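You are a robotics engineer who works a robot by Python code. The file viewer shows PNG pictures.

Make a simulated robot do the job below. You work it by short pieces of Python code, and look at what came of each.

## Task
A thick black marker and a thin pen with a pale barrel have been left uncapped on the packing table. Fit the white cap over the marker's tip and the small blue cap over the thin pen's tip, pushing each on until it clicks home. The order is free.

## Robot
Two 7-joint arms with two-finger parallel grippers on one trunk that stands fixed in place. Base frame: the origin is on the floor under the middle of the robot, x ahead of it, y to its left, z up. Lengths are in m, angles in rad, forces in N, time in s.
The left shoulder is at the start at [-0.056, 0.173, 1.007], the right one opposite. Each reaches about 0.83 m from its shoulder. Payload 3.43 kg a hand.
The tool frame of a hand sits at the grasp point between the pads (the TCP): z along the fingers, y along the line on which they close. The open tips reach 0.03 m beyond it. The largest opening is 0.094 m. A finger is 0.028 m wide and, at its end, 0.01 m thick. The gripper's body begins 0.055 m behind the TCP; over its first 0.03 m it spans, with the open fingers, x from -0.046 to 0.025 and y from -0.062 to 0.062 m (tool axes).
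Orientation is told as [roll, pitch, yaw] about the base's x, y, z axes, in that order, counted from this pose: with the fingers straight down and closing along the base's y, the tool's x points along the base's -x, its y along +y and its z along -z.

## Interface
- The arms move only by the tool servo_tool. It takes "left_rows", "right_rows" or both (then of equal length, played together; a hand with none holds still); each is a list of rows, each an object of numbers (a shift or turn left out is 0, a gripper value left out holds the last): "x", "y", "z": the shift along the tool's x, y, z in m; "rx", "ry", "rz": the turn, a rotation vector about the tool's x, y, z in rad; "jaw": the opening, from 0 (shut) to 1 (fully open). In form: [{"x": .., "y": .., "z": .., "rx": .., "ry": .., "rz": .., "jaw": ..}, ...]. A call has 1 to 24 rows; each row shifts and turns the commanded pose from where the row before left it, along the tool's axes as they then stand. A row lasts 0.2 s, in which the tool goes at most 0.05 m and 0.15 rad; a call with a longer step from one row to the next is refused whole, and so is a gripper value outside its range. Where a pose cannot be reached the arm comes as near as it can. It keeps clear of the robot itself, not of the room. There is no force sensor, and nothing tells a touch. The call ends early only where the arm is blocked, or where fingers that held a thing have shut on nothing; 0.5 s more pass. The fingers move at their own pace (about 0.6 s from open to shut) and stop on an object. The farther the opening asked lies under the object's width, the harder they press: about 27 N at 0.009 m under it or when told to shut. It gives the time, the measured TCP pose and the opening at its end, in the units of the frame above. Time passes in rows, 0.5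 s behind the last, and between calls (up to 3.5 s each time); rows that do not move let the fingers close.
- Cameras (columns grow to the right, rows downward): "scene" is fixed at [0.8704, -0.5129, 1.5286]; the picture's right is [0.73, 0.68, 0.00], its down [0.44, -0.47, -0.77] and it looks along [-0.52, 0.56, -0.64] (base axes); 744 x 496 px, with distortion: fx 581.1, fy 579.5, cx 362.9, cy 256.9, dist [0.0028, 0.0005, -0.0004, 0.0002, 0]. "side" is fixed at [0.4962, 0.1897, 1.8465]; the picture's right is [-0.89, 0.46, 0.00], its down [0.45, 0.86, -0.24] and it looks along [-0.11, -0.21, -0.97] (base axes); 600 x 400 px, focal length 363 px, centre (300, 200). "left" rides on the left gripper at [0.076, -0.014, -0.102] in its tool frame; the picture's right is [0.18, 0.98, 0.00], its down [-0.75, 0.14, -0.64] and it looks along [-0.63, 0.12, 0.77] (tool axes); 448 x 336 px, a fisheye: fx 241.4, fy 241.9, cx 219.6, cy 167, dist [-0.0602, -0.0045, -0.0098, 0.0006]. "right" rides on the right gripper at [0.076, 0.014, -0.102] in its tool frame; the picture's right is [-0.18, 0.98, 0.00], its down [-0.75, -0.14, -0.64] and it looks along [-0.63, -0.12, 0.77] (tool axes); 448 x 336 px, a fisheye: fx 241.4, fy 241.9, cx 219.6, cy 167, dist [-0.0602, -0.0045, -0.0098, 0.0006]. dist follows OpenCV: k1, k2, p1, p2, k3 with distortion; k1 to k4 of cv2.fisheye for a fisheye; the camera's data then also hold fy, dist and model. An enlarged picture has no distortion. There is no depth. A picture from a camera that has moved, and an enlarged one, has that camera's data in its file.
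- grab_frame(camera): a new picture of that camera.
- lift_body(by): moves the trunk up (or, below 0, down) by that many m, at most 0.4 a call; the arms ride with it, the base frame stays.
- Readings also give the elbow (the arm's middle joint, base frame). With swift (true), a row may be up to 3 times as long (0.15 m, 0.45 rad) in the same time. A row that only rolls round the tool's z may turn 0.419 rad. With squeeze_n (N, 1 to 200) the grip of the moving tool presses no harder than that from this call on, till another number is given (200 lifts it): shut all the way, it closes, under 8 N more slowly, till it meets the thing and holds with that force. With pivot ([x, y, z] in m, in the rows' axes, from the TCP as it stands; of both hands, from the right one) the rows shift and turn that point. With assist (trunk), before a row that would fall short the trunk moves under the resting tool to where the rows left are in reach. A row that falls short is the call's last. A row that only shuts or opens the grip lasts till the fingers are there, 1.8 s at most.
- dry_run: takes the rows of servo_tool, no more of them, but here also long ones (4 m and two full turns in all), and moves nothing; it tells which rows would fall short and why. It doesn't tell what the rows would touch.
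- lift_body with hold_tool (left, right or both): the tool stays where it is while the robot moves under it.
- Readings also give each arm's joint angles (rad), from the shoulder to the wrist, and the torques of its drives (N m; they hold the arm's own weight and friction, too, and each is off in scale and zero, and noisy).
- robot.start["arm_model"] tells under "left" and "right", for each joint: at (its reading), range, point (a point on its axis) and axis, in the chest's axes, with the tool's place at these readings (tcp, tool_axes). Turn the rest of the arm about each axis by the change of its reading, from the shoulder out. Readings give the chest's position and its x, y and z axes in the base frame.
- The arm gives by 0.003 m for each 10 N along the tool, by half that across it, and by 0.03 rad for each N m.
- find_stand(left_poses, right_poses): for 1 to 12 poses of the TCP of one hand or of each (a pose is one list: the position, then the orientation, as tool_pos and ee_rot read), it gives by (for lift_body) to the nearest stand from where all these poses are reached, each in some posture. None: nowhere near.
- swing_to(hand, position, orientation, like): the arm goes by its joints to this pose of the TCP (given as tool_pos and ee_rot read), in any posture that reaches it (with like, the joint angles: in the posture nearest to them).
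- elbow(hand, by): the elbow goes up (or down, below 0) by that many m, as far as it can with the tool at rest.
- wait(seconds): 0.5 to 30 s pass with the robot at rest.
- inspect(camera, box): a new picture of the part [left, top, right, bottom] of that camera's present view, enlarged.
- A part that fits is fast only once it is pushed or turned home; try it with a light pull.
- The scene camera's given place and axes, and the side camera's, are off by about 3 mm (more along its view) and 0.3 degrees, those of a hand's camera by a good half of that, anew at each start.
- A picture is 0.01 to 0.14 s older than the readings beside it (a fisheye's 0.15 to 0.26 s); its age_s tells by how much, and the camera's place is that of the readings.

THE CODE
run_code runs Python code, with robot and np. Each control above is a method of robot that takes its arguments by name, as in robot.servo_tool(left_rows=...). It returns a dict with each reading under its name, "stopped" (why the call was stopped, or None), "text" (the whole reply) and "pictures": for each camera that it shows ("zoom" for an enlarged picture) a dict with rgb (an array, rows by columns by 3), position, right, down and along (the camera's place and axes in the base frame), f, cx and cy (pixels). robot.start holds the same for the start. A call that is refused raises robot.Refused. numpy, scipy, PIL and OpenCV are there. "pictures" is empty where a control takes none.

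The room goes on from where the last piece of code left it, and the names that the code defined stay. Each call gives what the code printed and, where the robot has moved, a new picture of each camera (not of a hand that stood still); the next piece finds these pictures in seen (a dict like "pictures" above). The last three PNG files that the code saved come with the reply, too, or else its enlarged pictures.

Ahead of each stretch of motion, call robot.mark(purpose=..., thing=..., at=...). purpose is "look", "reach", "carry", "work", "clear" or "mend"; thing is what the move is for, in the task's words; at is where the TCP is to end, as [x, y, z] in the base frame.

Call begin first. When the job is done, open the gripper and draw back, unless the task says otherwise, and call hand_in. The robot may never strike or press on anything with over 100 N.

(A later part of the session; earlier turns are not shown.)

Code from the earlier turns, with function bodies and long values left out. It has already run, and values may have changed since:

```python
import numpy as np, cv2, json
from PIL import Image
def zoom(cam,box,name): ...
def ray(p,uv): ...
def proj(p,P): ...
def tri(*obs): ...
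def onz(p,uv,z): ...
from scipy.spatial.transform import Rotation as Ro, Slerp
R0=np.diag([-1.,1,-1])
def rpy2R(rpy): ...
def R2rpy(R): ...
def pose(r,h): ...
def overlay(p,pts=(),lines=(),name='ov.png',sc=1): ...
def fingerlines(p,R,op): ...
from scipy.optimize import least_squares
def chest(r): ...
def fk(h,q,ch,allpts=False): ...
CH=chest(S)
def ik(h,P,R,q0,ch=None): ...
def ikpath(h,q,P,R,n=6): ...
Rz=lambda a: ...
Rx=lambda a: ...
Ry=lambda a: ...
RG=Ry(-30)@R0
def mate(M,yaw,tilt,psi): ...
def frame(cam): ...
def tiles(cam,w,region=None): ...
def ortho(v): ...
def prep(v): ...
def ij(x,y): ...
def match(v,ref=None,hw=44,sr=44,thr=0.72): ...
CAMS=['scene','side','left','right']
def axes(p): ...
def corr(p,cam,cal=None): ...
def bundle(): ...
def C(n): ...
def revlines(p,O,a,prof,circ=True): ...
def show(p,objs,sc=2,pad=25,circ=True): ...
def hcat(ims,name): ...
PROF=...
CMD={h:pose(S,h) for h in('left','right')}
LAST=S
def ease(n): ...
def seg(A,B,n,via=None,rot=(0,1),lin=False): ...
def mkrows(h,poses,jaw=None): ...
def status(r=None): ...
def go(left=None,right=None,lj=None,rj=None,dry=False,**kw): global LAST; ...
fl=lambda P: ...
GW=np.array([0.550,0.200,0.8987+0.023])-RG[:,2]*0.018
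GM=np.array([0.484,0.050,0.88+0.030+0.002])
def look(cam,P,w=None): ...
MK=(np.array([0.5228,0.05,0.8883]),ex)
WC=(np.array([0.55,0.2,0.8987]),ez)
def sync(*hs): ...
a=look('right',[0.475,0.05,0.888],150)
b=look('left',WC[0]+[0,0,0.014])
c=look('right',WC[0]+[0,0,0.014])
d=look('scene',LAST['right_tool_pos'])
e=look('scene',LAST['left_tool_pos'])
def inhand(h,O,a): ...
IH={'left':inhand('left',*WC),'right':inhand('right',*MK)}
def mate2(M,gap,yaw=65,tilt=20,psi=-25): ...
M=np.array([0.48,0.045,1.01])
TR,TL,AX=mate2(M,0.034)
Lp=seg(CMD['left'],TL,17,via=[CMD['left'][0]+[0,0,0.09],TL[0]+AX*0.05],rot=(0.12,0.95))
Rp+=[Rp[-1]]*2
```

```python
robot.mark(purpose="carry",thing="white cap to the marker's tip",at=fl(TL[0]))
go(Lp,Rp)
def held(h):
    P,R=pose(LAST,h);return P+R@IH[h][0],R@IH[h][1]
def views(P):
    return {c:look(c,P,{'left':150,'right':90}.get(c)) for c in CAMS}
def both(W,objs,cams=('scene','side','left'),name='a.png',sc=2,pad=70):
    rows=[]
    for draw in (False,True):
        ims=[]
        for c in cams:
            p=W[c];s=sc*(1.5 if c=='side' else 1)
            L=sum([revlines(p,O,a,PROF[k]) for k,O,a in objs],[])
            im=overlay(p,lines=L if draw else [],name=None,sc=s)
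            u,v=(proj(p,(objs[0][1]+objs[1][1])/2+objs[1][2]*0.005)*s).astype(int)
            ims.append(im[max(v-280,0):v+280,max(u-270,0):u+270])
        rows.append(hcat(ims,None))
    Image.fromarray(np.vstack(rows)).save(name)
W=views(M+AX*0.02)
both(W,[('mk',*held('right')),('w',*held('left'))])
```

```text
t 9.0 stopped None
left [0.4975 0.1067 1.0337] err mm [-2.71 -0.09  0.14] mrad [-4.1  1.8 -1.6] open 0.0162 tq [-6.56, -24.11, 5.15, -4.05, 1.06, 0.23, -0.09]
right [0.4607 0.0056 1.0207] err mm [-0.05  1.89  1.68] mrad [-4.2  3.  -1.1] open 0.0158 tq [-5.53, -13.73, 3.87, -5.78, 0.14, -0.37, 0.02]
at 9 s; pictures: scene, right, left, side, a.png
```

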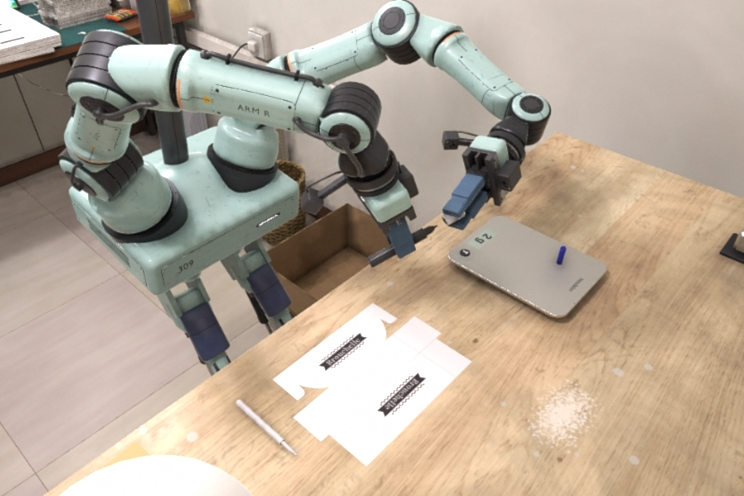

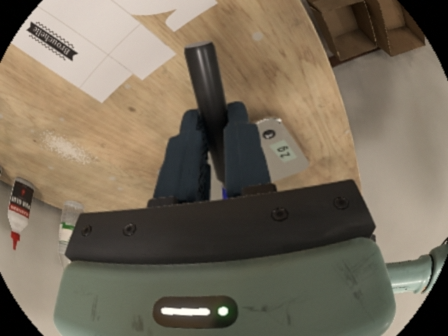

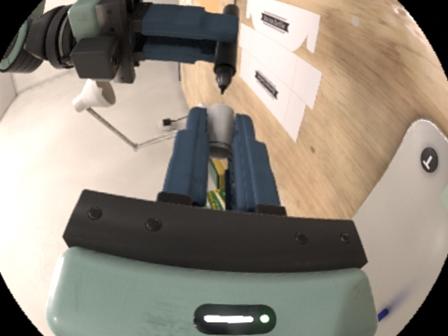

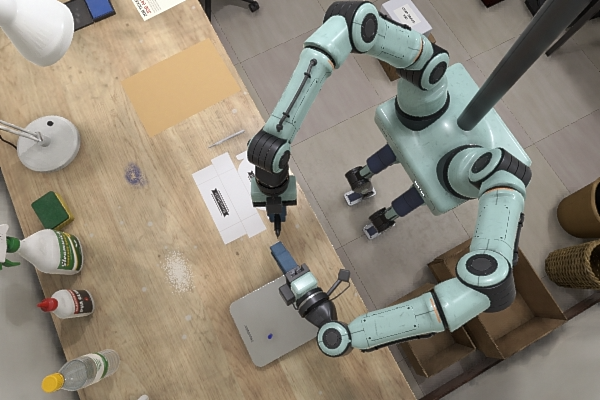

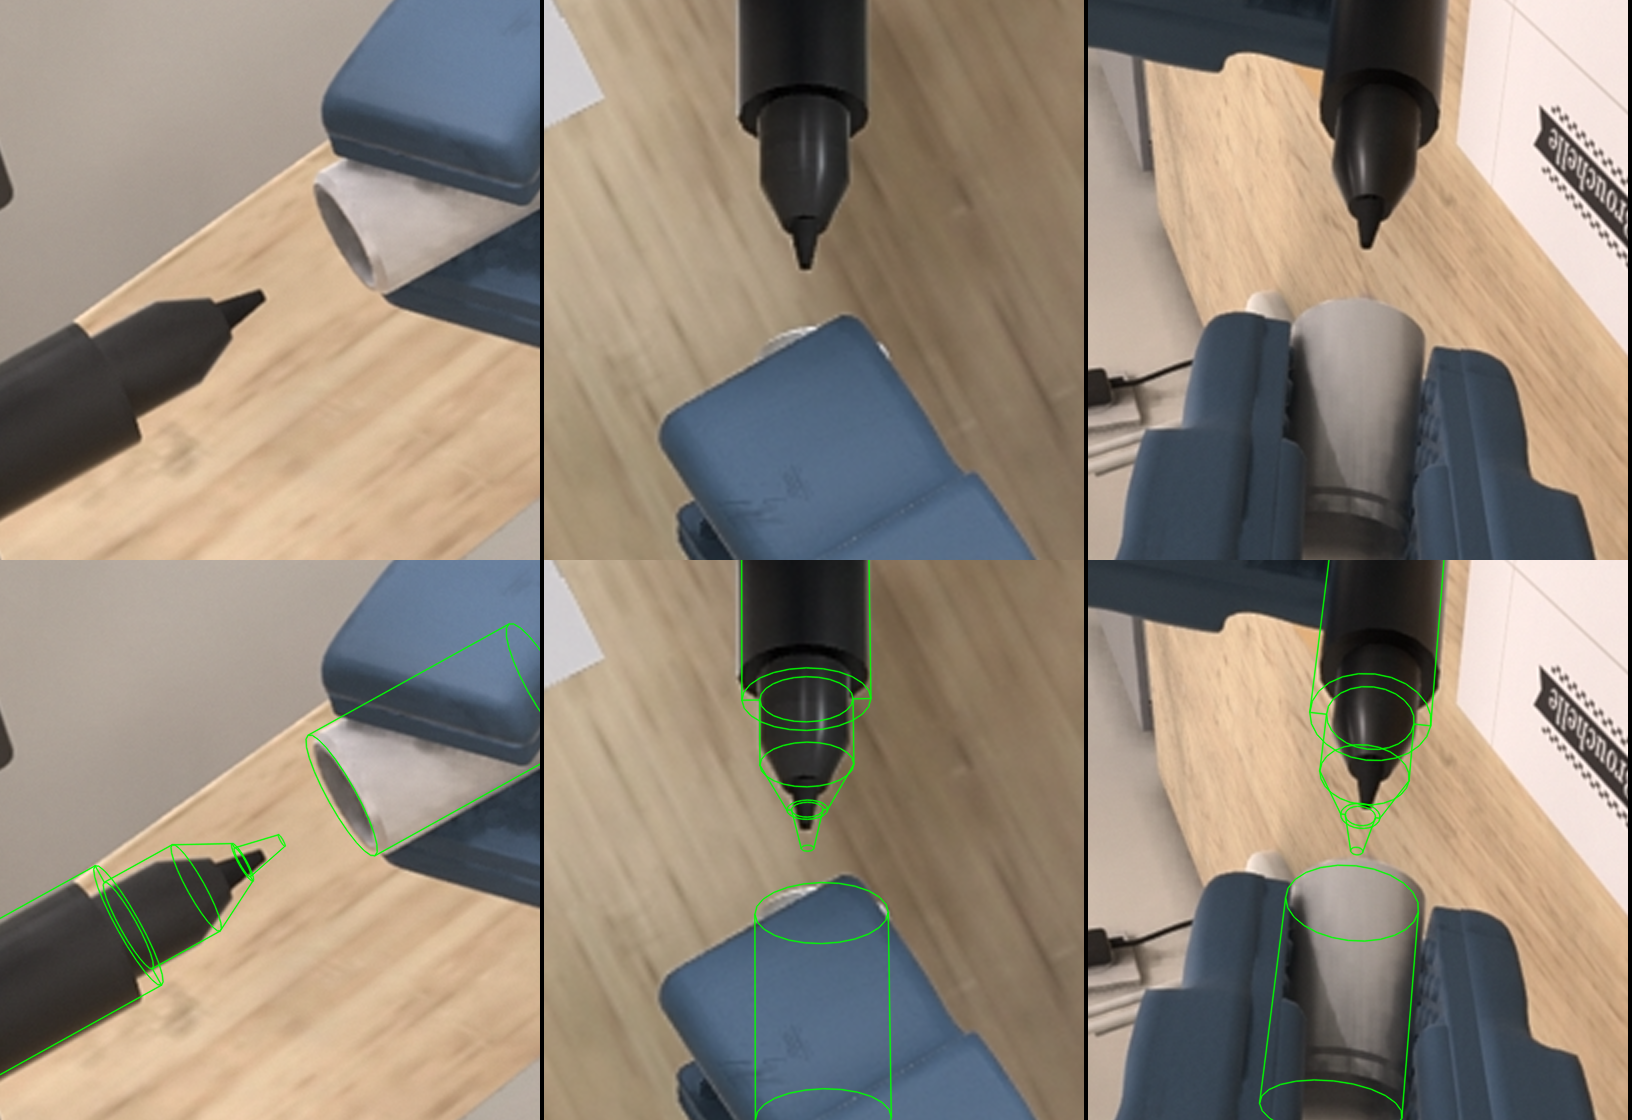

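```python
from scipy.ndimage import map_coordinates
def perp(a):
    n1=np.cross(a,[0,0,1.]);n1/=np.linalg.norm(n1);return n1,np.cross(n1,a)
def samples(p,O,a,spec):
    a=a/np.linalg.norm(a);c=np.array(p['position'])-O;m=c-a*(c@a);D=np.linalg.norm(m);m/=D;n=np.cross(a,m);P=[];T=[]
    for s in spec:
        if s[0]=='s':
            _,s0,r0,s1,r1,sides,k=s
            for sg in sides:
                sl=(r1-r0)/(s1-s0);ct=np.clip((r0+sl*(c@a-s0))/D,-1,1);u=m*ct+sg*n*np.sqrt(1-ct*ct)
                for t in np.linspace(0,1,k): P.append(O+a*(s0+(s1-s0)*t)+u*(r0+(r1-r0)*t));T.append(a+u*sl)
        else:
            _,s0,r0,t0,t1,k=s
            for t in np.radians(np.linspace(t0,t1,k)): P.append(O+a*s0+r0*(m*np.cos(t)+n*np.sin(t)));T.append(-m*np.sin(t)+n*np.cos(t))
    return np.array(P),np.array(T)
def projs(p,P):
    c=(P-p['position'])@np.array([p['right'],p['down'],p['along']]).T
    return np.array([p['cx'],p['cy']])+p['f']*c[:,:2]/c[:,2:]
def fit(W,objs,specs,radii=(7,4,3),name='a.png',angsd=0.012,half=150):
    n1,n2=perp(AX);cams=list(W)
    IM={c:cv2.GaussianBlur(np.sqrt(np.array(W[c]['rgb'],np.float32)),(0,0),0.8) for c in cams}
    def unpack(x):
        ob=[(O+x[5*i]*AX+x[5*i+1]*n1+x[5*i+2]*n2,(a+x[5*i+3]*n1+x[5*i+4]*n2)) for i,(k,O,a) in enumerate(objs)]
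        return ob,{c:corr(W[c],None,x[10+6*j:16+6*j]) for j,c in enumerate(cams)}
    x=np.zeros(10+6*len(cams))
    for rad in radii:
        ob,Ws=unpack(x);E=[]
        for (i,c),sp in specs.items():
            P,T=samples(Ws[c],*ob[i],sp);uv=projs(Ws[c],P);t=projs(Ws[c],P+T*1e-4)-uv;t/=np.linalg.norm(t,axis=1)[:,None];N=t[:,::-1]*[1,-1]
            ss=np.arange(-rad,rad+.01,0.125);Q=uv[:,None]+N[:,None]*ss[None,:,None]-0.5
            g=sum((map_coordinates(IM[c][...,k],[(Q+N[:,None]*.7)[...,1],(Q+N[:,None]*.7)[...,0]],order=3,mode='nearest')-map_coordinates(IM[c][...,k],[(Q-N[:,None]*.7)[...,1],(Q-N[:,None]*.7)[...,0]],order=3,mode='nearest'))**2 for k in range(3))
            b=g.argmax(1);H,Wd=IM[c].shape[:2]
            ok=(b>0)&(b<len(ss)-1)&(g.max(1)>0.03)&(uv>rad).all(1)&(uv<[Wd-rad,H-rad]).all(1)
            E.append((i,c,sp,uv+N*ss[b][:,None],N,ok))
        def f(x):
            ob,Ws=unpack(x);r=[x[:10]/np.tile([.005,.005,.005,angsd,angsd],2),x[10:]/np.tile([.001]*3+[.002]*3,len(cams))]
            for i,c,sp,q,N,ok in E:
                e=((projs(Ws[c],samples(Ws[c],*ob[i],sp)[0])-q)*N).sum(1)[ok]/1.2
                r.append(np.sign(e)*np.sqrt(2*np.log1p(e**2/2)))
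            return np.concatenate(r)
        s=least_squares(f,x,x_scale=0.001);x=s.x
    ob,Ws=unpack(x);ob=[(O,a/np.linalg.norm(a)) for O,a in ob];ims=[];raw=[]
    for c in cams:
        L=sum([revlines(Ws[c],*ob[i],PROF[objs[i][0]]) for i in(0,1)],[]);sc=3 if c=='side' else 2
        im=overlay(Ws[c],lines=L,name=None,sc=sc)
        for i,cc,sp,q,N,ok in E:
            if cc==c:
                for u in q[ok]: cv2.circle(im,(int(u[0]*sc),int(u[1]*sc)),1,(255,0,0),-1)
        u,v=(proj(Ws[c],(ob[0][0]+ob[1][0])/2+AX*0.002)*sc).astype(int);sl=np.s_[max(v-280,0):v+280,max(u-260,0):u+260]
        ims.append(im[sl]);raw.append(overlay(Ws[c],name=None,sc=sc)[sl])
    Image.fromarray(np.vstack([hcat(raw,None),hcat(ims,None)])).save(name)
    (O,a),(Oc,ac)=ob;d=Oc-O;g=d@a;lat=d-a*g
    cov=np.linalg.inv(s.jac.T@s.jac);J=np.zeros((5,len(x)));J[:,:5]=-np.eye(5);J[:,5:10]=np.eye(5);J[1,3]=J[2,4]=-g
    print('gap mm %.2f  cap mouth off pen axis (n1,n2) mm'%(g*1000),(np.array([lat@n1,lat@n2])*1000).round(2),'cap-pen angle mrad',(np.array([(ac-a)@n1,(ac-a)@n2])*1000).round(1),'sd',(np.sqrt(np.diag(J@cov@J.T))*1000).round(2))
    B=np.array([AX,n1,n2]);print('pen',(B@(O-M)*1000).round(2),(B@a*1000).round(1)[1:],'cap',(B@(Oc-M)*1000).round(2),(B@ac*1000).round(1)[1:])
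    return ob
B2=(-1,1)
mkspec=[('s',-.02,.0083,-.002,.0083,B2,14),('s',.004,.006,.0085,.006,B2,6),('s',.0105,.00548,.015,.00312,B2,6),('s',.018,.00156,.0208,.00095,B2,4),('c',.0215,.0008,150,210,3)]
SP={(0,'scene'):mkspec+[('s',-.085,.0083,-.065,.0083,B2,10)],(0,'side'):mkspec,(0,'left'):mkspec,
(1,'scene'):[('c',0,.0084,100,260,16),('s',.001,.0084,.016,.0084,(1,),12),('s',.0005,.0084,.002,.0084,B2,3)],
(1,'side'):[('c',0,.0084,180,235,8)],
(1,'left'):[('c',0,.0084,110,250,16),('s',.001,.0084,.008,.0084,B2,8),('c',.0283,.0084,-30,30,6)]}
W=views(M+AX*0.012);W.pop('right')
o,a=held('right');oc,ac=held('left')
for (i,c),sp in SP.items():
    if i==1: print(c,[projs(W[c],samples(W[c],oc,ac,[s])[0]).mean(0)-proj(W[c],oc) for s in sp])
OB=fit(W,[('mk',o-AX*0.0032,a),('w',oc,ac)],SP)
```

```text
scene [array([-4.0892,  2.2682]), array([47.0476, 13.3363]), array([ 4.5099, -2.4941])]
side [array([9.7715, 8.3592])]
left [array([-1.3356, 12.7824]), array([-1.4676, 13.7958]), array([-8.887 , 86.0175])]
gap mm 34.75  cap mouth off pen axis (n1,n2) mm [-1.8  -0.35] cap-pen angle mrad [-23.8  -5.9] sd [0.17 0.2  0.17 8.19 9.27]
pen [-2.93  0.61 -0.33] [1.  0.5] cap [31.82 -1.15 -0.66] [-22.8  -5.4]
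at 9 s; pictures: a.png
```

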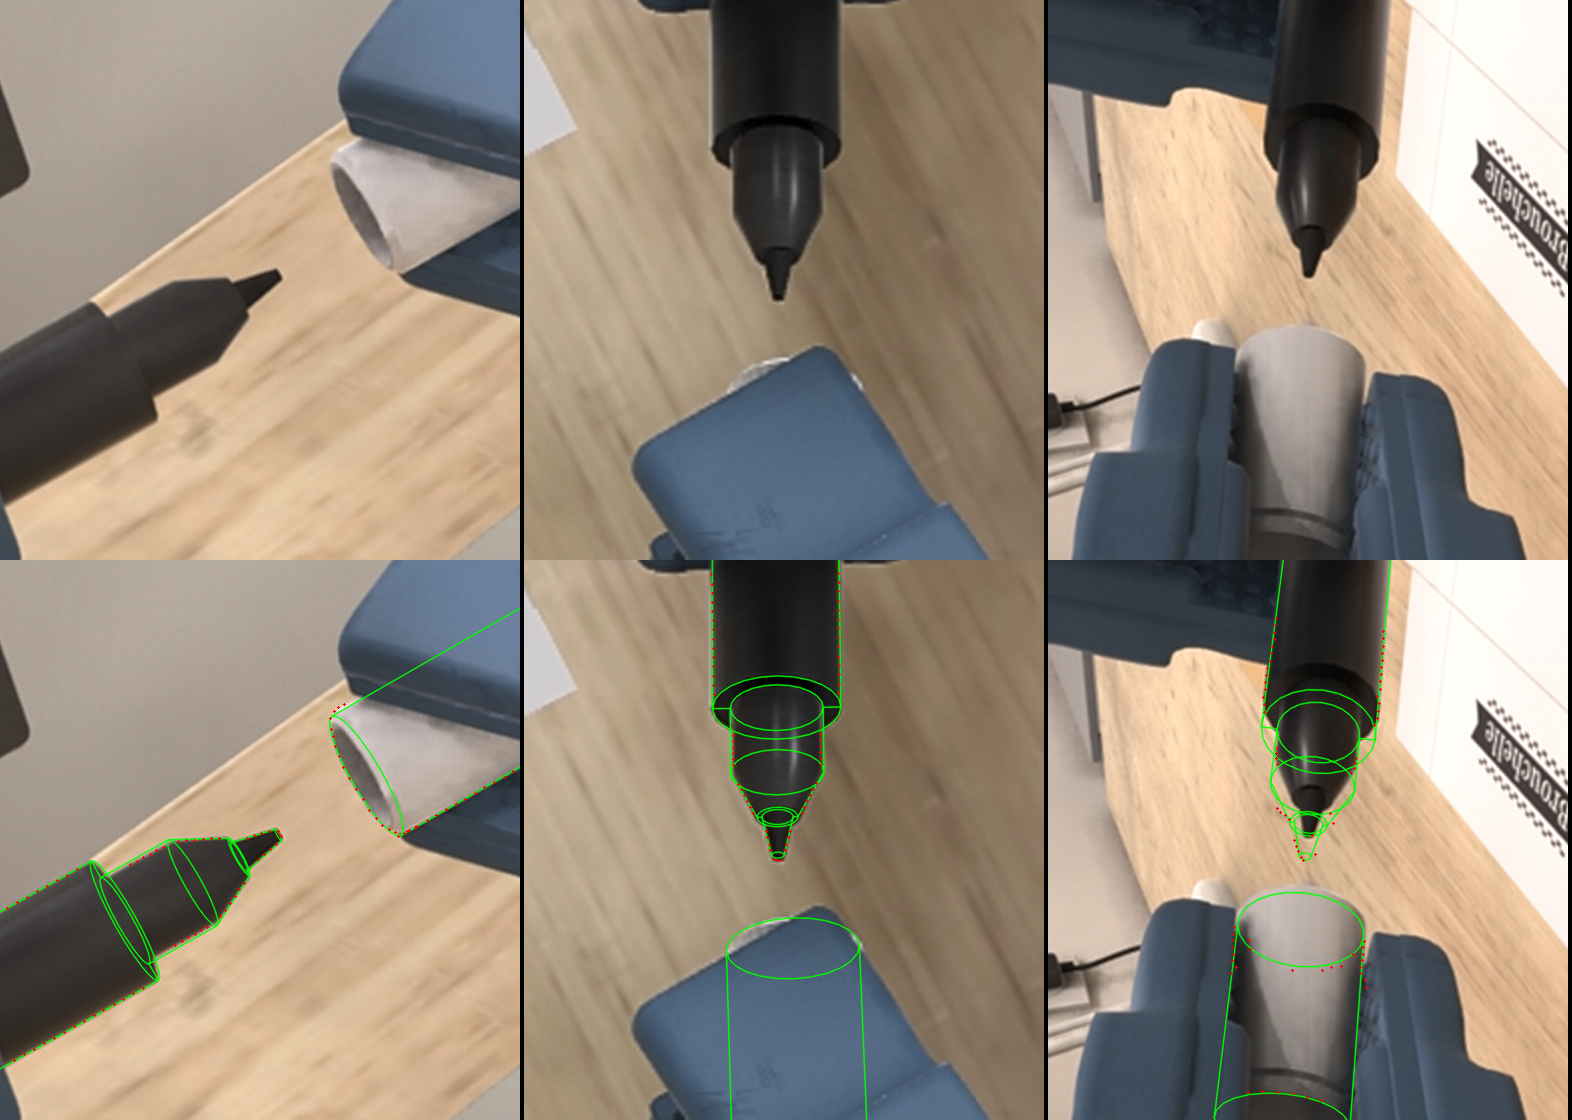

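```python
CAMT={'left':np.array([0.0762,-0.0143,-0.1024]),'right':np.array([0.0762,0.0143,-0.1024])}
for h in('left','right'):
    P,R=pose(LAST,h);p=frame(h);print(h,R.T@(p['position']-P),R.T@p['along'],R.T@p['right'],fk(h,LAST[h+'_joint angles'],chest(LAST))[0],P,CMD[h][0])
PROF['mk']=[(-0.0915,.0083),(0,.0083),(0,.0058),(.0095,.0058),(.016,.0024),(.016,.0018),(.0218,.0007)]
mkspec=[('s',-.02,.0083,-.002,.0083,B2,14),('s',.0055,.0058,.0085,.0058,B2,5),('s',.0105,.00528,.015,.00292,B2,6),('s',.018,.00142,.0208,.0009,B2,4),('c',.0218,.0007,150,210,5)]
SP={(0,'scene'):mkspec+[('s',-.085,.0083,-.065,.0083,B2,10)],(0,'side'):mkspec,(0,'left'):mkspec,
(1,'scene'):[('c',0,.0082,100,260,16),('s',.001,.0084,.016,.0084,(1,),12),('s',.0008,.0084,.002,.0084,B2,3)],
(1,'side'):[('c',0,.0082,125,175,8)],
(1,'left'):[('c',0,.0082,-70,70,16),('s',.001,.0084,.008,.0084,B2,8),('c',.0283,.0084,-30,30,6)]}
W2=dict(W);W2['left']=dict(W['left']);W2['left']['position']=W['left']['position']+W['left']['down']*0.001
OB=fit(W2,[('mk',o-AX*0.0032,a),('w',oc,ac)],SP,radii=(10,6,4,3))
print(tri((W['scene'],proj(W['scene'],OB[0][0]+OB[0][1]*.0218)),(W['side'],proj(W['side'],OB[0][0]+OB[0][1]*.0218))))
print({k:v for k,v in W['left'].items() if k!='rgb'})
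```

```text
left [ 0.0761 -0.0137 -0.1017] [-0.6295  0.1185  0.7679] [ 0.1847  0.9827 -0.0002] [0.4976 0.1075 1.035 ] [0.4975 0.1067 1.0337] [0.5002 0.1068 1.0336]
right [ 0.078   0.0155 -0.1012] [-0.6323 -0.1193  0.7655] [-0.1853  0.9826  0.0003] [0.4601 0.0047 1.0214] [0.4607 0.0056 1.0207] [0.4607 0.0037 1.019 ]
gap mm 34.46  cap mouth off pen axis (n1,n2) mm [-1.77 -0.04] cap-pen angle mrad [ 9.  -4.5] sd [0.13 0.21 0.17 8.8  9.36]
pen [-1.95 -0.35 -0.32] [-1.8 -3.5] cap [32.5  -2.18 -0.49] [ 7.3 -8. ]
(array([0.4876, 0.0622, 1.0164]), [0.0, 0.0])
{'position': array([0.4079, 0.1936, 1.0621]), 'right': array([-0.0376,  0.2937, -0.9552]), 'down': array([0.6932, 0.6962, 0.1867]), 'along': array([ 0.7198, -0.6551, -0.2298]), 'f': 565.7, 'cx': 212.6, 'cy': 452.4, 'age_s': 0.219}
at 9 s; pictures: a.png
```

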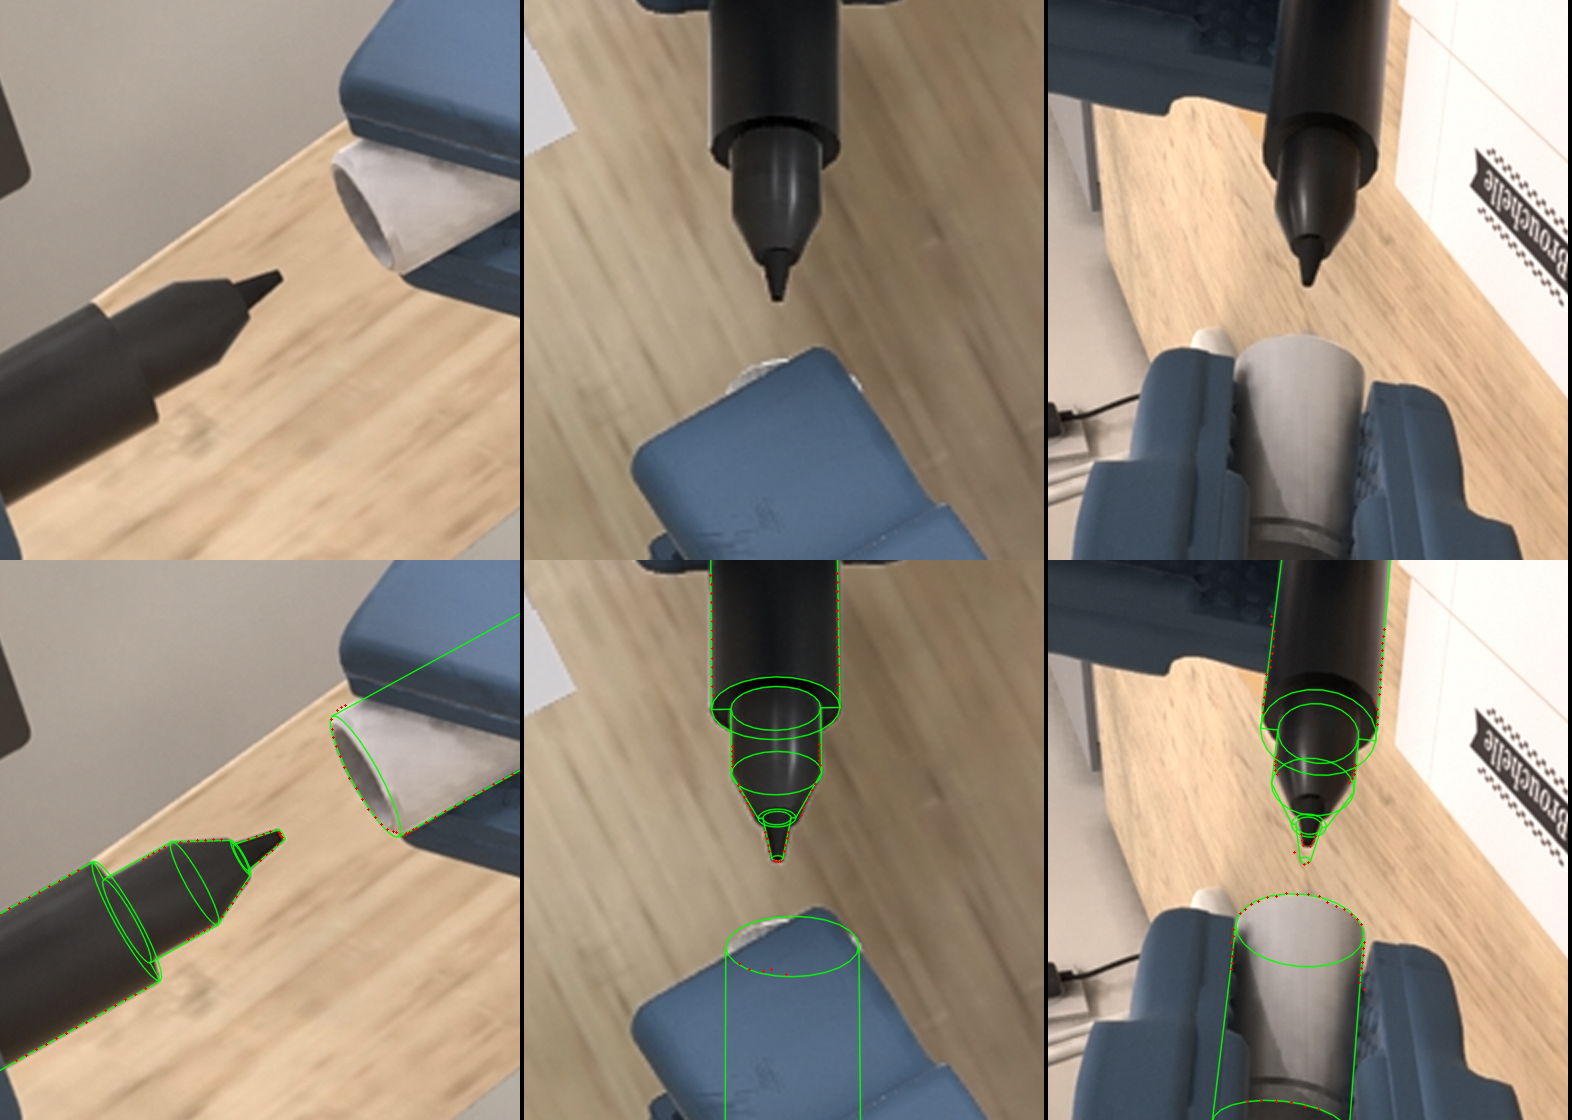

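```python
def settle(s=0.5):
    global LAST
    LAST=robot.wait(seconds=s);status()
settle()
SP[(1,'side')]=[('c',0,.0082,10,60,8)]
def V3(P): return {c:look(c,P,{'left':110}.get(c)) for c in('scene','side','left')}
W=V3(M+AX*0.02)
OB=fit(W,[('mk',OB[0][0],held('right')[1]),('w',OB[1][0],held('left')[1])],SP,radii=(10,6,4,3))
```

```text
t 9.5 stopped None
left [0.4976 0.1068 1.0337] err mm [-2.61  0.01  0.14] mrad [-4.  -0.2 -1.6] open 0.0162 tq [-6.98, -23.38, 4.94, -4.68, 1.05, 0.31, -0.07]
right [0.4609 0.0056 1.0207] err mm [0.15 1.89 1.68] mrad [-4.2  3.  -2.1] open 0.0158 tq [-5.39, -13.74, 3.91, -5.62, 0.16, -0.36, -0.03]
gap mm 34.52  cap mouth off pen axis (n1,n2) mm [-2.09  0.03] cap-pen angle mrad [ 2.8 -6.3] sd [0.12 0.15 0.1  7.79 8.34]
pen [-2.18 -0.41 -0.45] [ 0.2 -4.1] cap [32.34 -2.5  -0.55] [  3.1 -10.5]
at 9 s; pictures: scene, side, a.png
```

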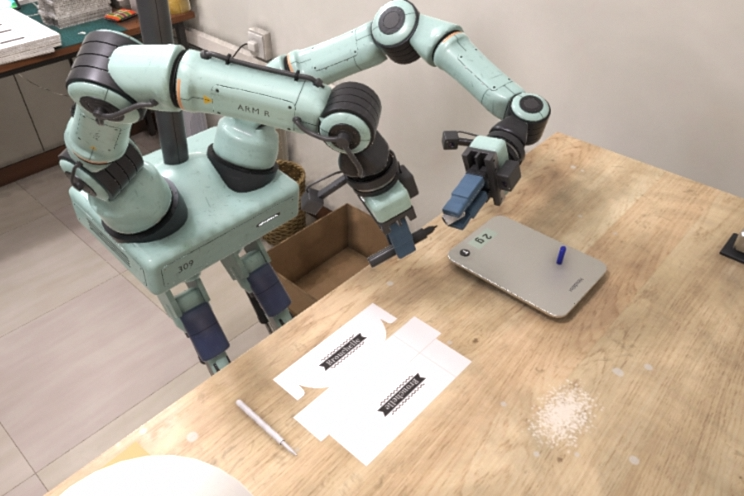

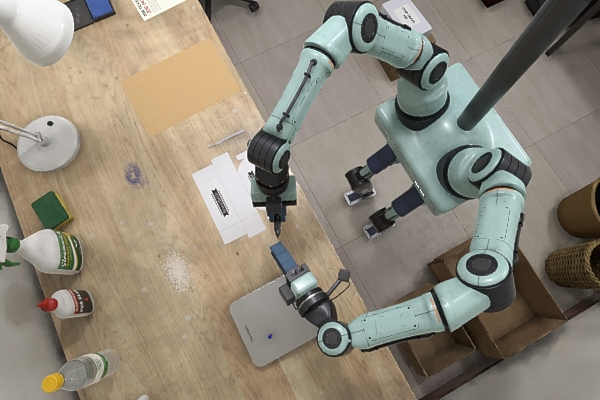

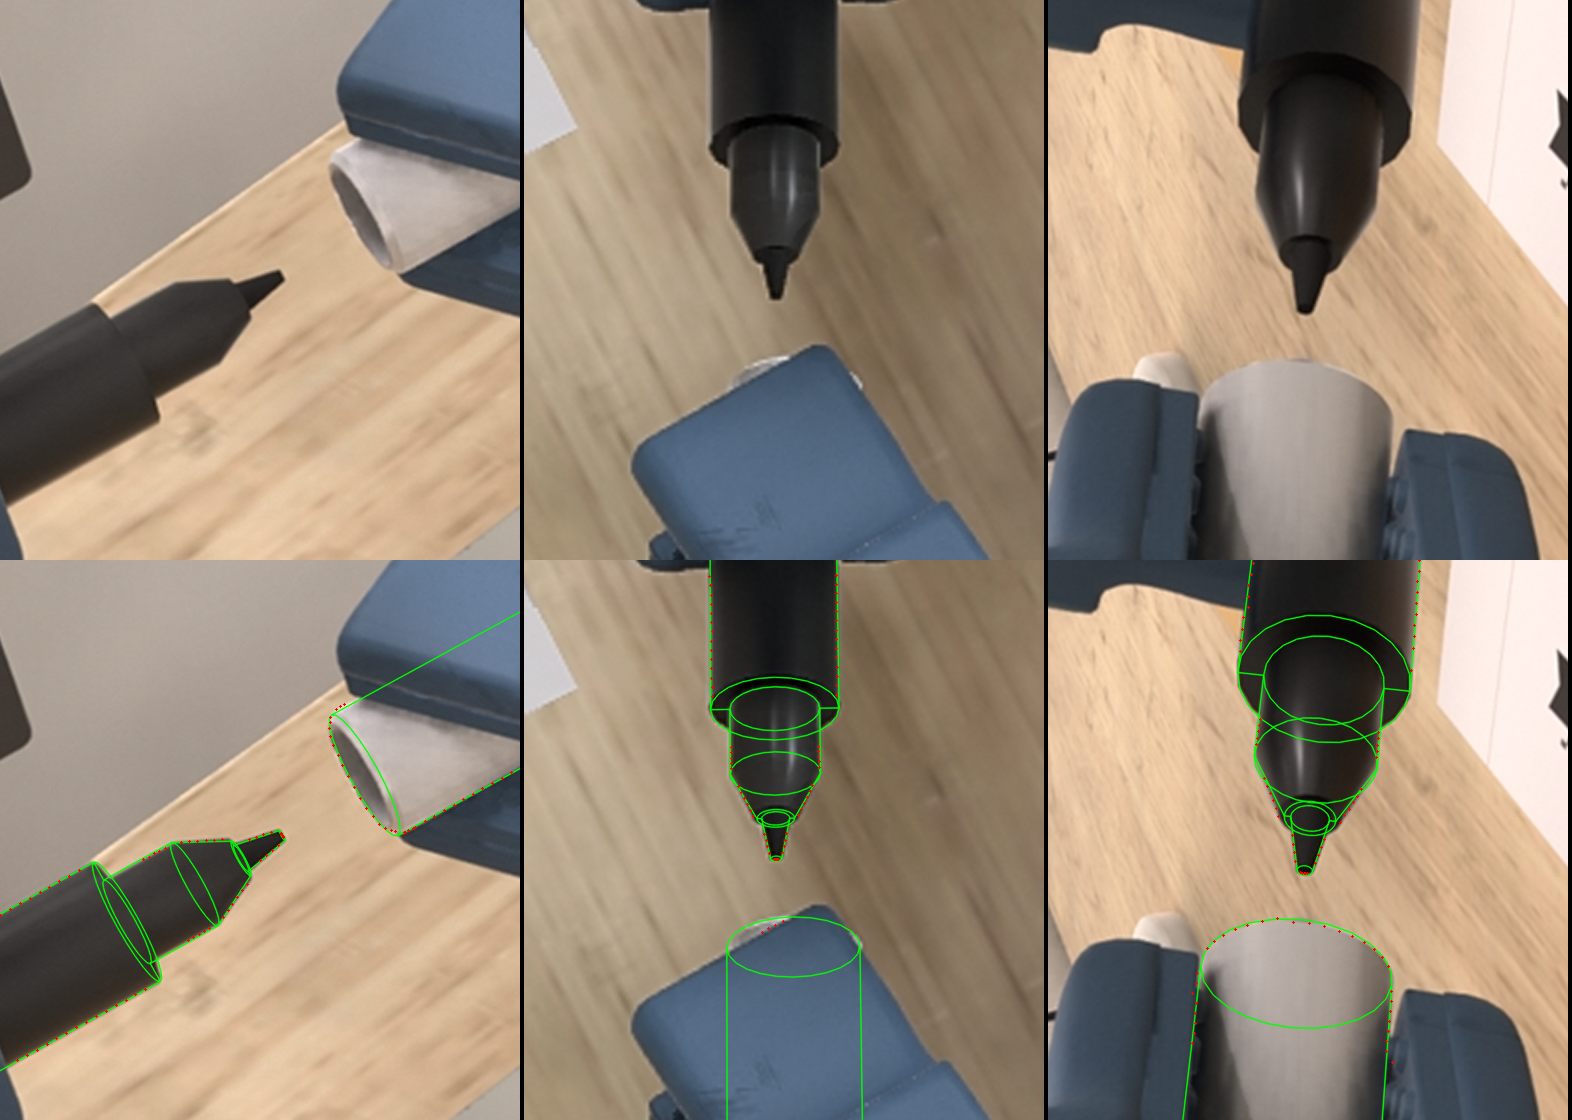

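```python
N1,N2=perp(AX)
def nudge(h,ax,d1=0,d2=0,n=4,hold=1,early=True,jaw=None,**kw):
    A=CMD[h];lat=(N1*d1+N2*d2)/1000;B=(A[0]+AX*ax/1000+lat,A[1])
    p=seg(A,B,n,via=[A[0]+AX*ax/2000+lat] if early else None);p+=[p[-1]]*hold
    return go(**{h:p,h[0]+'j':jaw},**kw)
robot.mark(purpose="carry",thing="white cap over the marker's tip",at=fl(CMD['left'][0]-AX*0.022+N1*0.0022))
nudge('left',-22,2.2,0.0)
W=V3(M+AX*0.005);SP.pop((1,'side'))
mk2=[('s',-.02,.0083,-.002,.0083,B2,14),('s',.0055,.0058,.0075,.0058,B2,3),('c',0,.0083,95,125,5),('c',0,.0083,235,265,5)]
SP.update({(0,'scene'):mk2+[('s',-.085,.0083,-.065,.0083,B2,10)],(0,'side'):[mk2[0]]+mk2[2:],(0,'left'):[mk2[0],('c',0,.0083,90,110,4),('c',0,.0083,250,270,4)]})
OB=fit(W,[('mk',OB[0][0],held('right')[1]),('w',OB[1][0]-AX*.022+N1*.0022,held('left')[1])],SP,radii=(10,6,4,3))
```

```text
t 10.6 stopped None
left [0.4921 0.0864 1.0261] err mm [-1.37 -0.73  0.08] mrad [-4.  -0.2 -1.6] open 0.0162 tq [-6.43, -23.83, 5.42, -4.06, 1.08, 0.25, -0.1]
right [0.4609 0.0056 1.0206] err mm [0.15 1.89 1.58] mrad [-4.2  3.  -2.1] open 0.0158 tq [-5.36, -13.96, 3.98, -5.55, 0.18, -0.36, -0.03]
gap mm 14.33  cap mouth off pen axis (n1,n2) mm [1.87 0.96] cap-pen angle mrad [ 8.5 -0. ] sd [0.2  0.18 0.13 8.74 8.74]
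pen [-3.43 -1.44 -1.39] [ 0.9 -4. ] cap [10.9   0.44 -0.48] [ 9.4 -4. ]
at 11 s; pictures: scene, left, side, a.png
```

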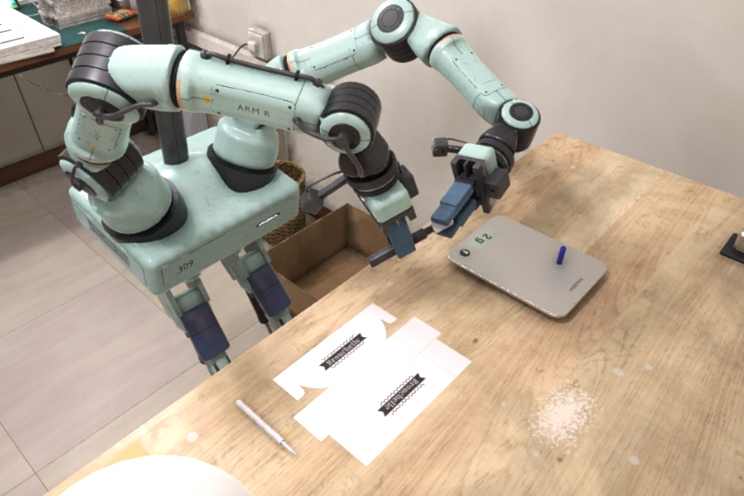

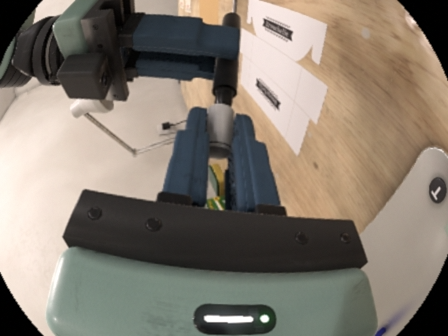

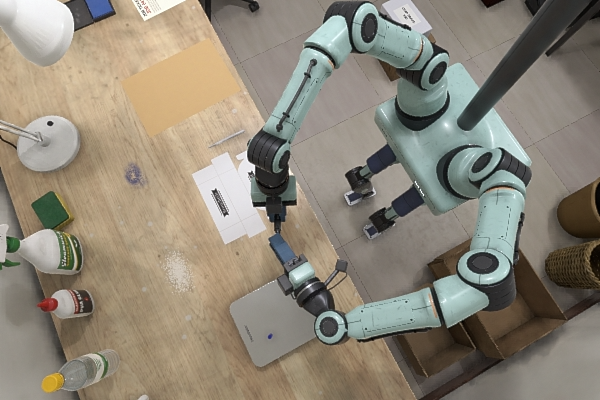

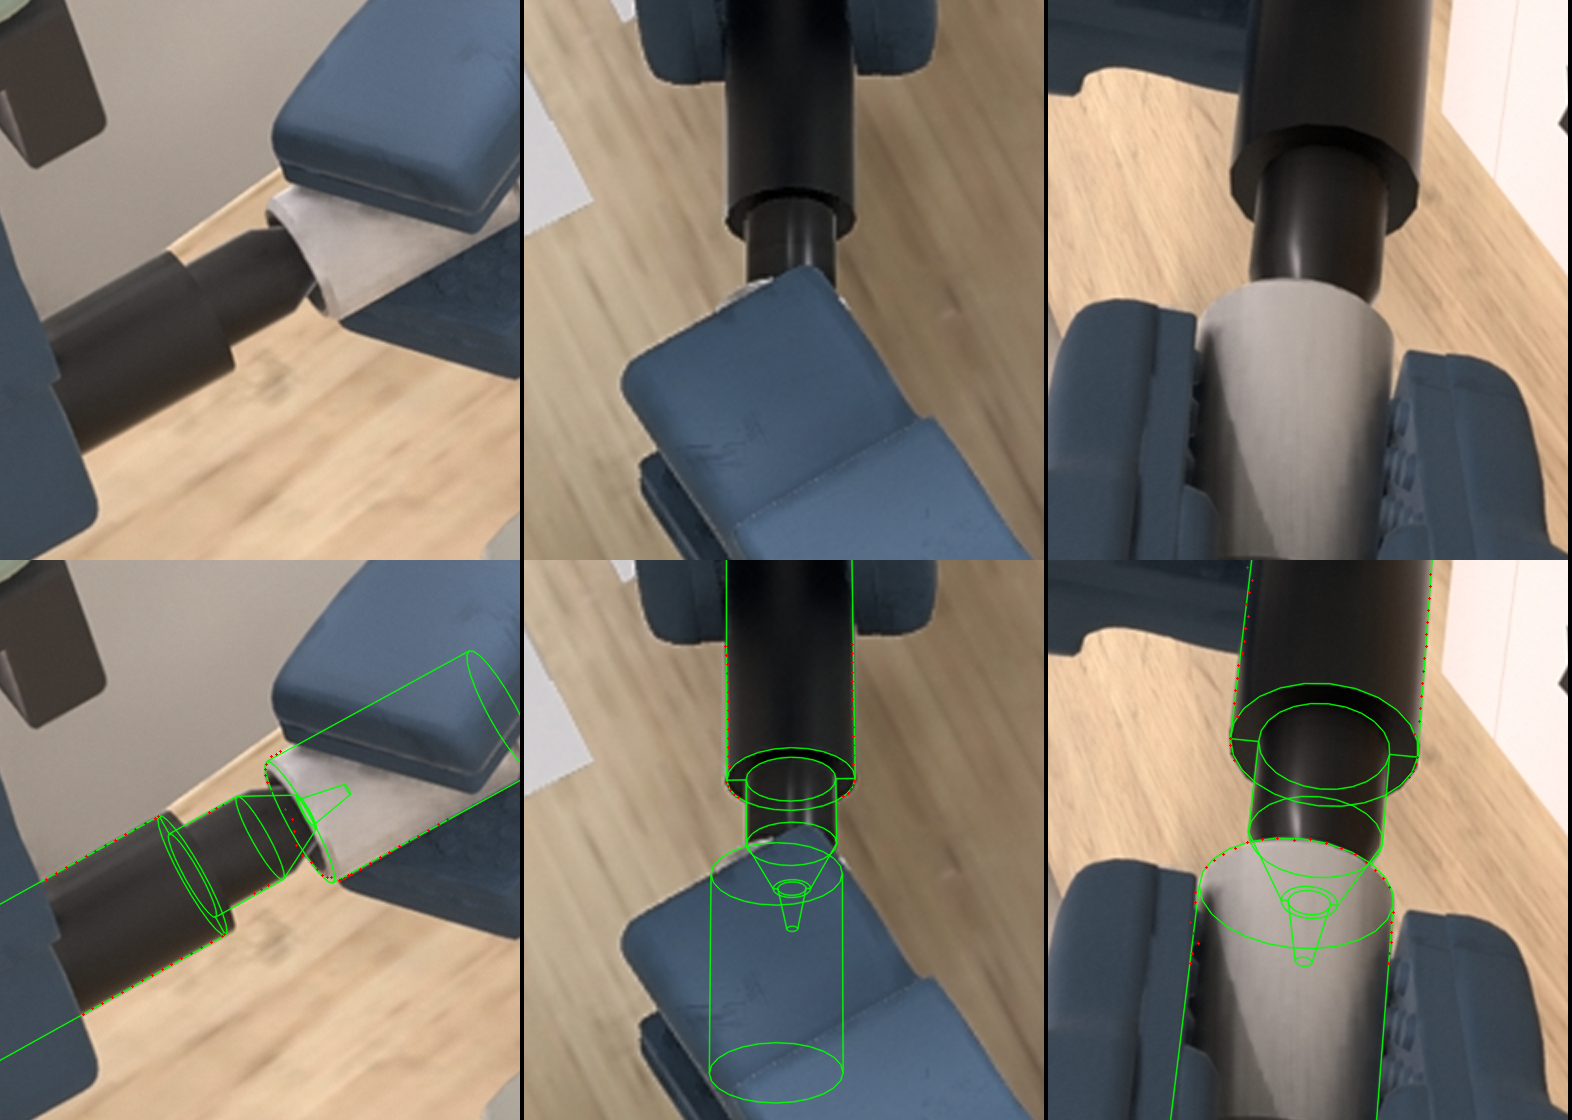

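```python
SP[(0,'scene')]=mk2[:2]+[('s',-.085,.0083,-.065,.0083,B2,10),('c',0,.0083,48,75,6),('c',0,.0083,-75,-48,6)]
SP[(1,'scene')]=[('c',0,.0082,100,135,6),('c',0,.0082,225,260,6),('s',.001,.0084,.016,.0084,(1,),8),('s',.0008,.0084,.002,.0084,B2,5),('c',0,.0064,-40,40,8)]
OB=fit(W,[('mk',M+(AX*-2.18+N1*-.41+N2*-.45)/1000,held('right')[1]),('w',OB[1][0],held('left')[1])],SP,radii=(6,4,3))
```

```text
gap mm 13.23  cap mouth off pen axis (n1,n2) mm [1.92 0.91] cap-pen angle mrad [15.   7.5] sd [0.12 0.18 0.13 8.22 9.09]
pen [-2.73 -1.26 -1.47] [ 1.9 -2.5] cap [10.5   0.68 -0.6 ] [16.9  5. ]
at 11 s; pictures: a.png
```

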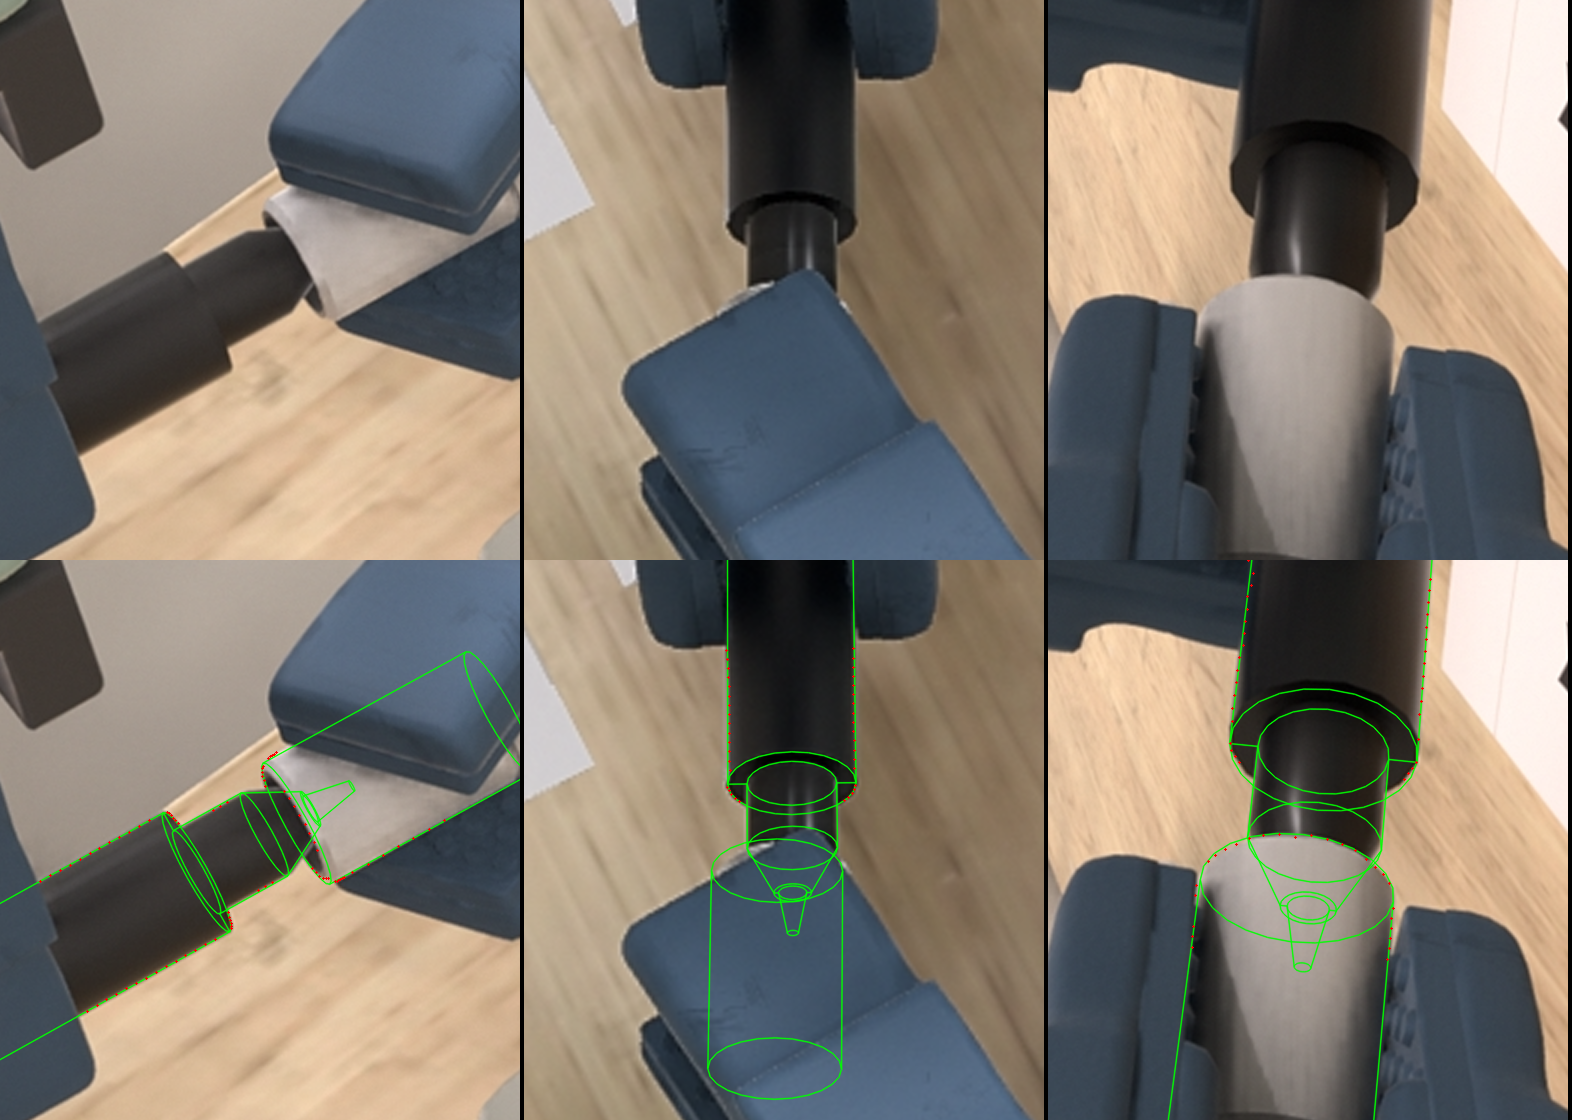

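```python
robot.mark(purpose="work",thing="push the white cap onto the marker",at=fl(CMD['left'][0]-AX*0.0135))
PRE=LAST
nudge('left',-13.5,-1.3,-0.8,n=5)
def raw(P,name='b.png'):
    W=V3(P);ims=[]
    for c in W:
        sc=3 if c=='side' else 2;u,v=(proj(W[c],P)*sc).astype(int)
        ims.append(overlay(W[c],name=None,sc=sc)[max(v-280,0):v+280,max(u-260,0):u+260])
    hcat(ims,name);return W
def moved(A):
    B=np.array([AX,N1,N2])
    for h in('left','right'): print(h,'moved (ax,n1,n2)',(B@(pose(LAST,h)[0]-pose(A,h)[0])*1000).round(2),'dtq',(np.array(LAST[h+'_joint torques'])-A[h+'_joint torques']).round(2))
moved(PRE);W=raw(M)
```

```text
t 11.9 stopped None
left [0.4874 0.0778 1.0209] err mm [0.35 1.37 0.26] mrad [-3.  -0.1 -0.5] open 0.0162 tq [-8.37, -22.08, 5.39, -3.13, 0.74, 0.57, -0.01]
right [0.4608 0.0048 1.0195] err mm [0.05 1.09 0.48] mrad [-6.9  4.3 -1.1] open 0.0158 tq [-6.04, -14.72, 4.98, -6.08, 0.47, -0.96, -0.03]
left moved (ax,n1,n2) [-10.97  -0.63  -1.53] dtq [-1.94  1.75 -0.03  0.93 -0.34  0.32  0.09]
right moved (ax,n1,n2) [-1.1   0.25 -0.77] dtq [-0.68 -0.76  1.   -0.53  0.29 -0.6   0.  ]
at 12 s; pictures: scene, left, side, b.png
```

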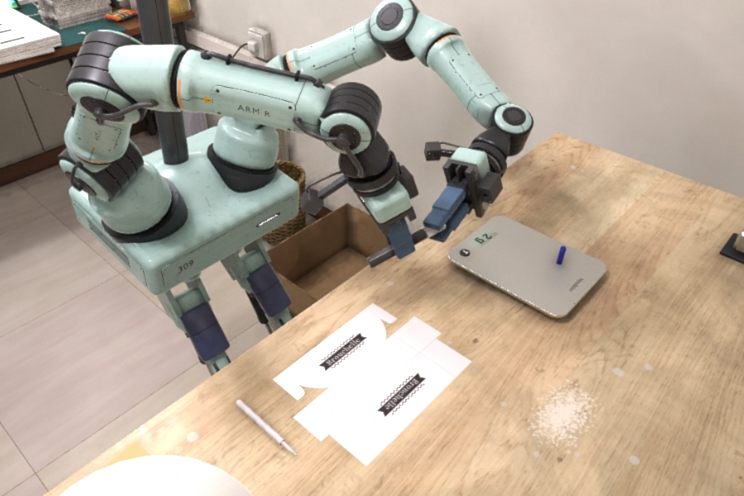

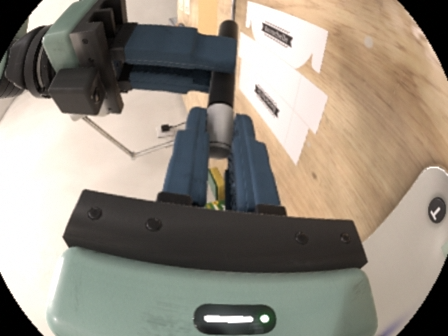

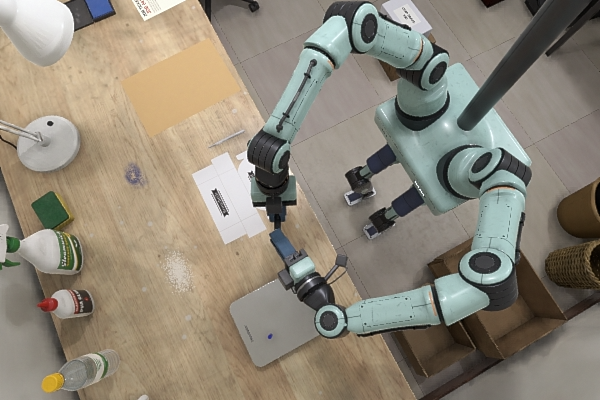

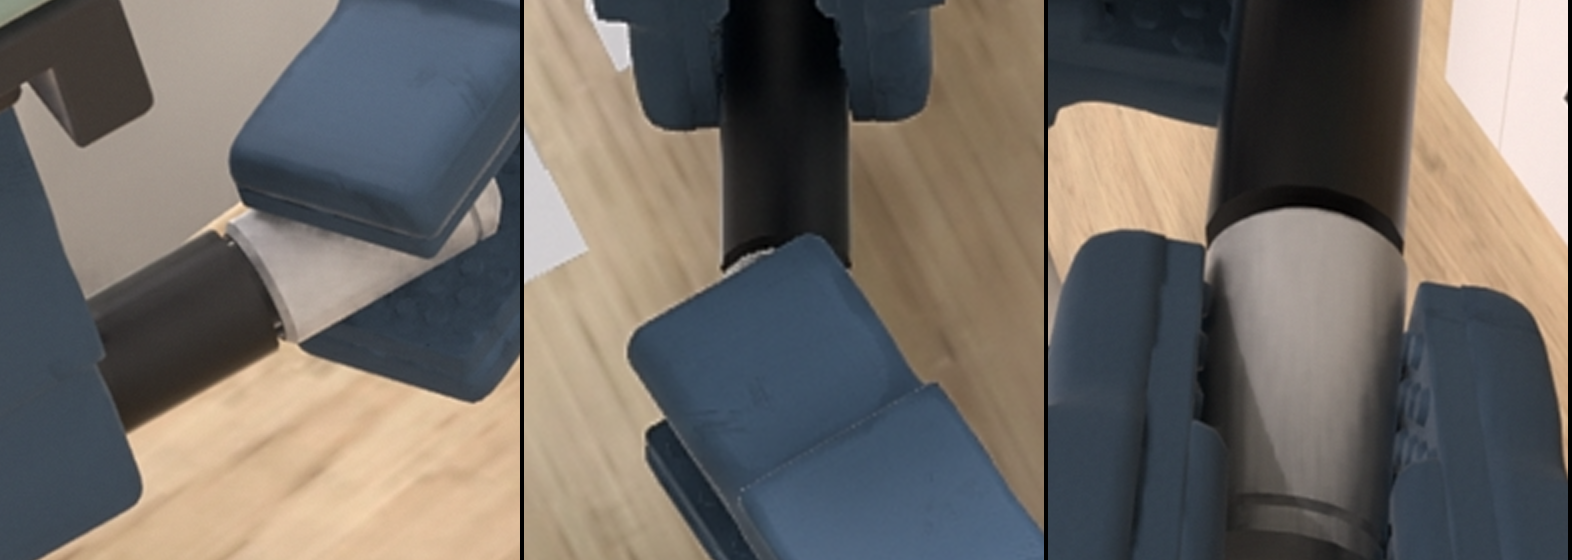

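```python
def force(A,h):
    q=np.array(LAST[h+'_joint angles']);ch=chest(LAST)
    def pt(q):
        P,R=fk(h,q,ch);return P+R@IH[h][0]
    J=np.array([(pt(q+1e-5*e)-pt(q))/1e-5 for e in np.eye(7)])
    d=np.array(LAST[h+'_joint torques'])-A[h+'_joint torques'];w=np.array([1,1,2,2,6,6,6.])
    Fx=np.linalg.lstsq(J*w[:,None],d*w,rcond=None)[0];return (np.array([AX,N1,N2])@Fx).round(1)
print(force(PRE,'left'),force(PRE,'right'))
robot.mark(purpose="work",thing="press the white cap home on the marker",at=fl(CMD['left'][0]-AX*0.006))
nudge('left',-6,n=3)
moved(PRE);print(force(PRE,'left'),force(PRE,'right'));W=raw(M)
```

```text
[-3.4 -0.1 -0.8] [2.8 0.3 0.5]
t 12.8 stopped None
left [0.4846 0.076  1.0202] err mm [-0.06  4.67  1.62] mrad [-2.9 -1.1  4.5] open 0.0162 tq [-10.94, -20.6, 6.65, -0.72, 0.78, 1.08, -0.06]
right [0.4601 0.0034 1.0193] err mm [-0.65 -0.31  0.28] mrad [-11.9   7.7  -0.8] open 0.0158 tq [-8.09, -14.46, 6.38, -6.89, 1.0, -1.92, -0.04]
left moved (ax,n1,n2) [-13.85  -2.4   -1.22] dtq [-4.51  3.23  1.23  3.34 -0.3   0.83  0.04]
right moved (ax,n1,n2) [-2.64  0.2  -0.42] dtq [-2.73 -0.5   2.4  -1.34  0.82 -1.56 -0.01]
[-10.    1.1  -0.1] [ 7.7  0.7 -0.4]
at 13 s; pictures: scene, side, b.png
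```

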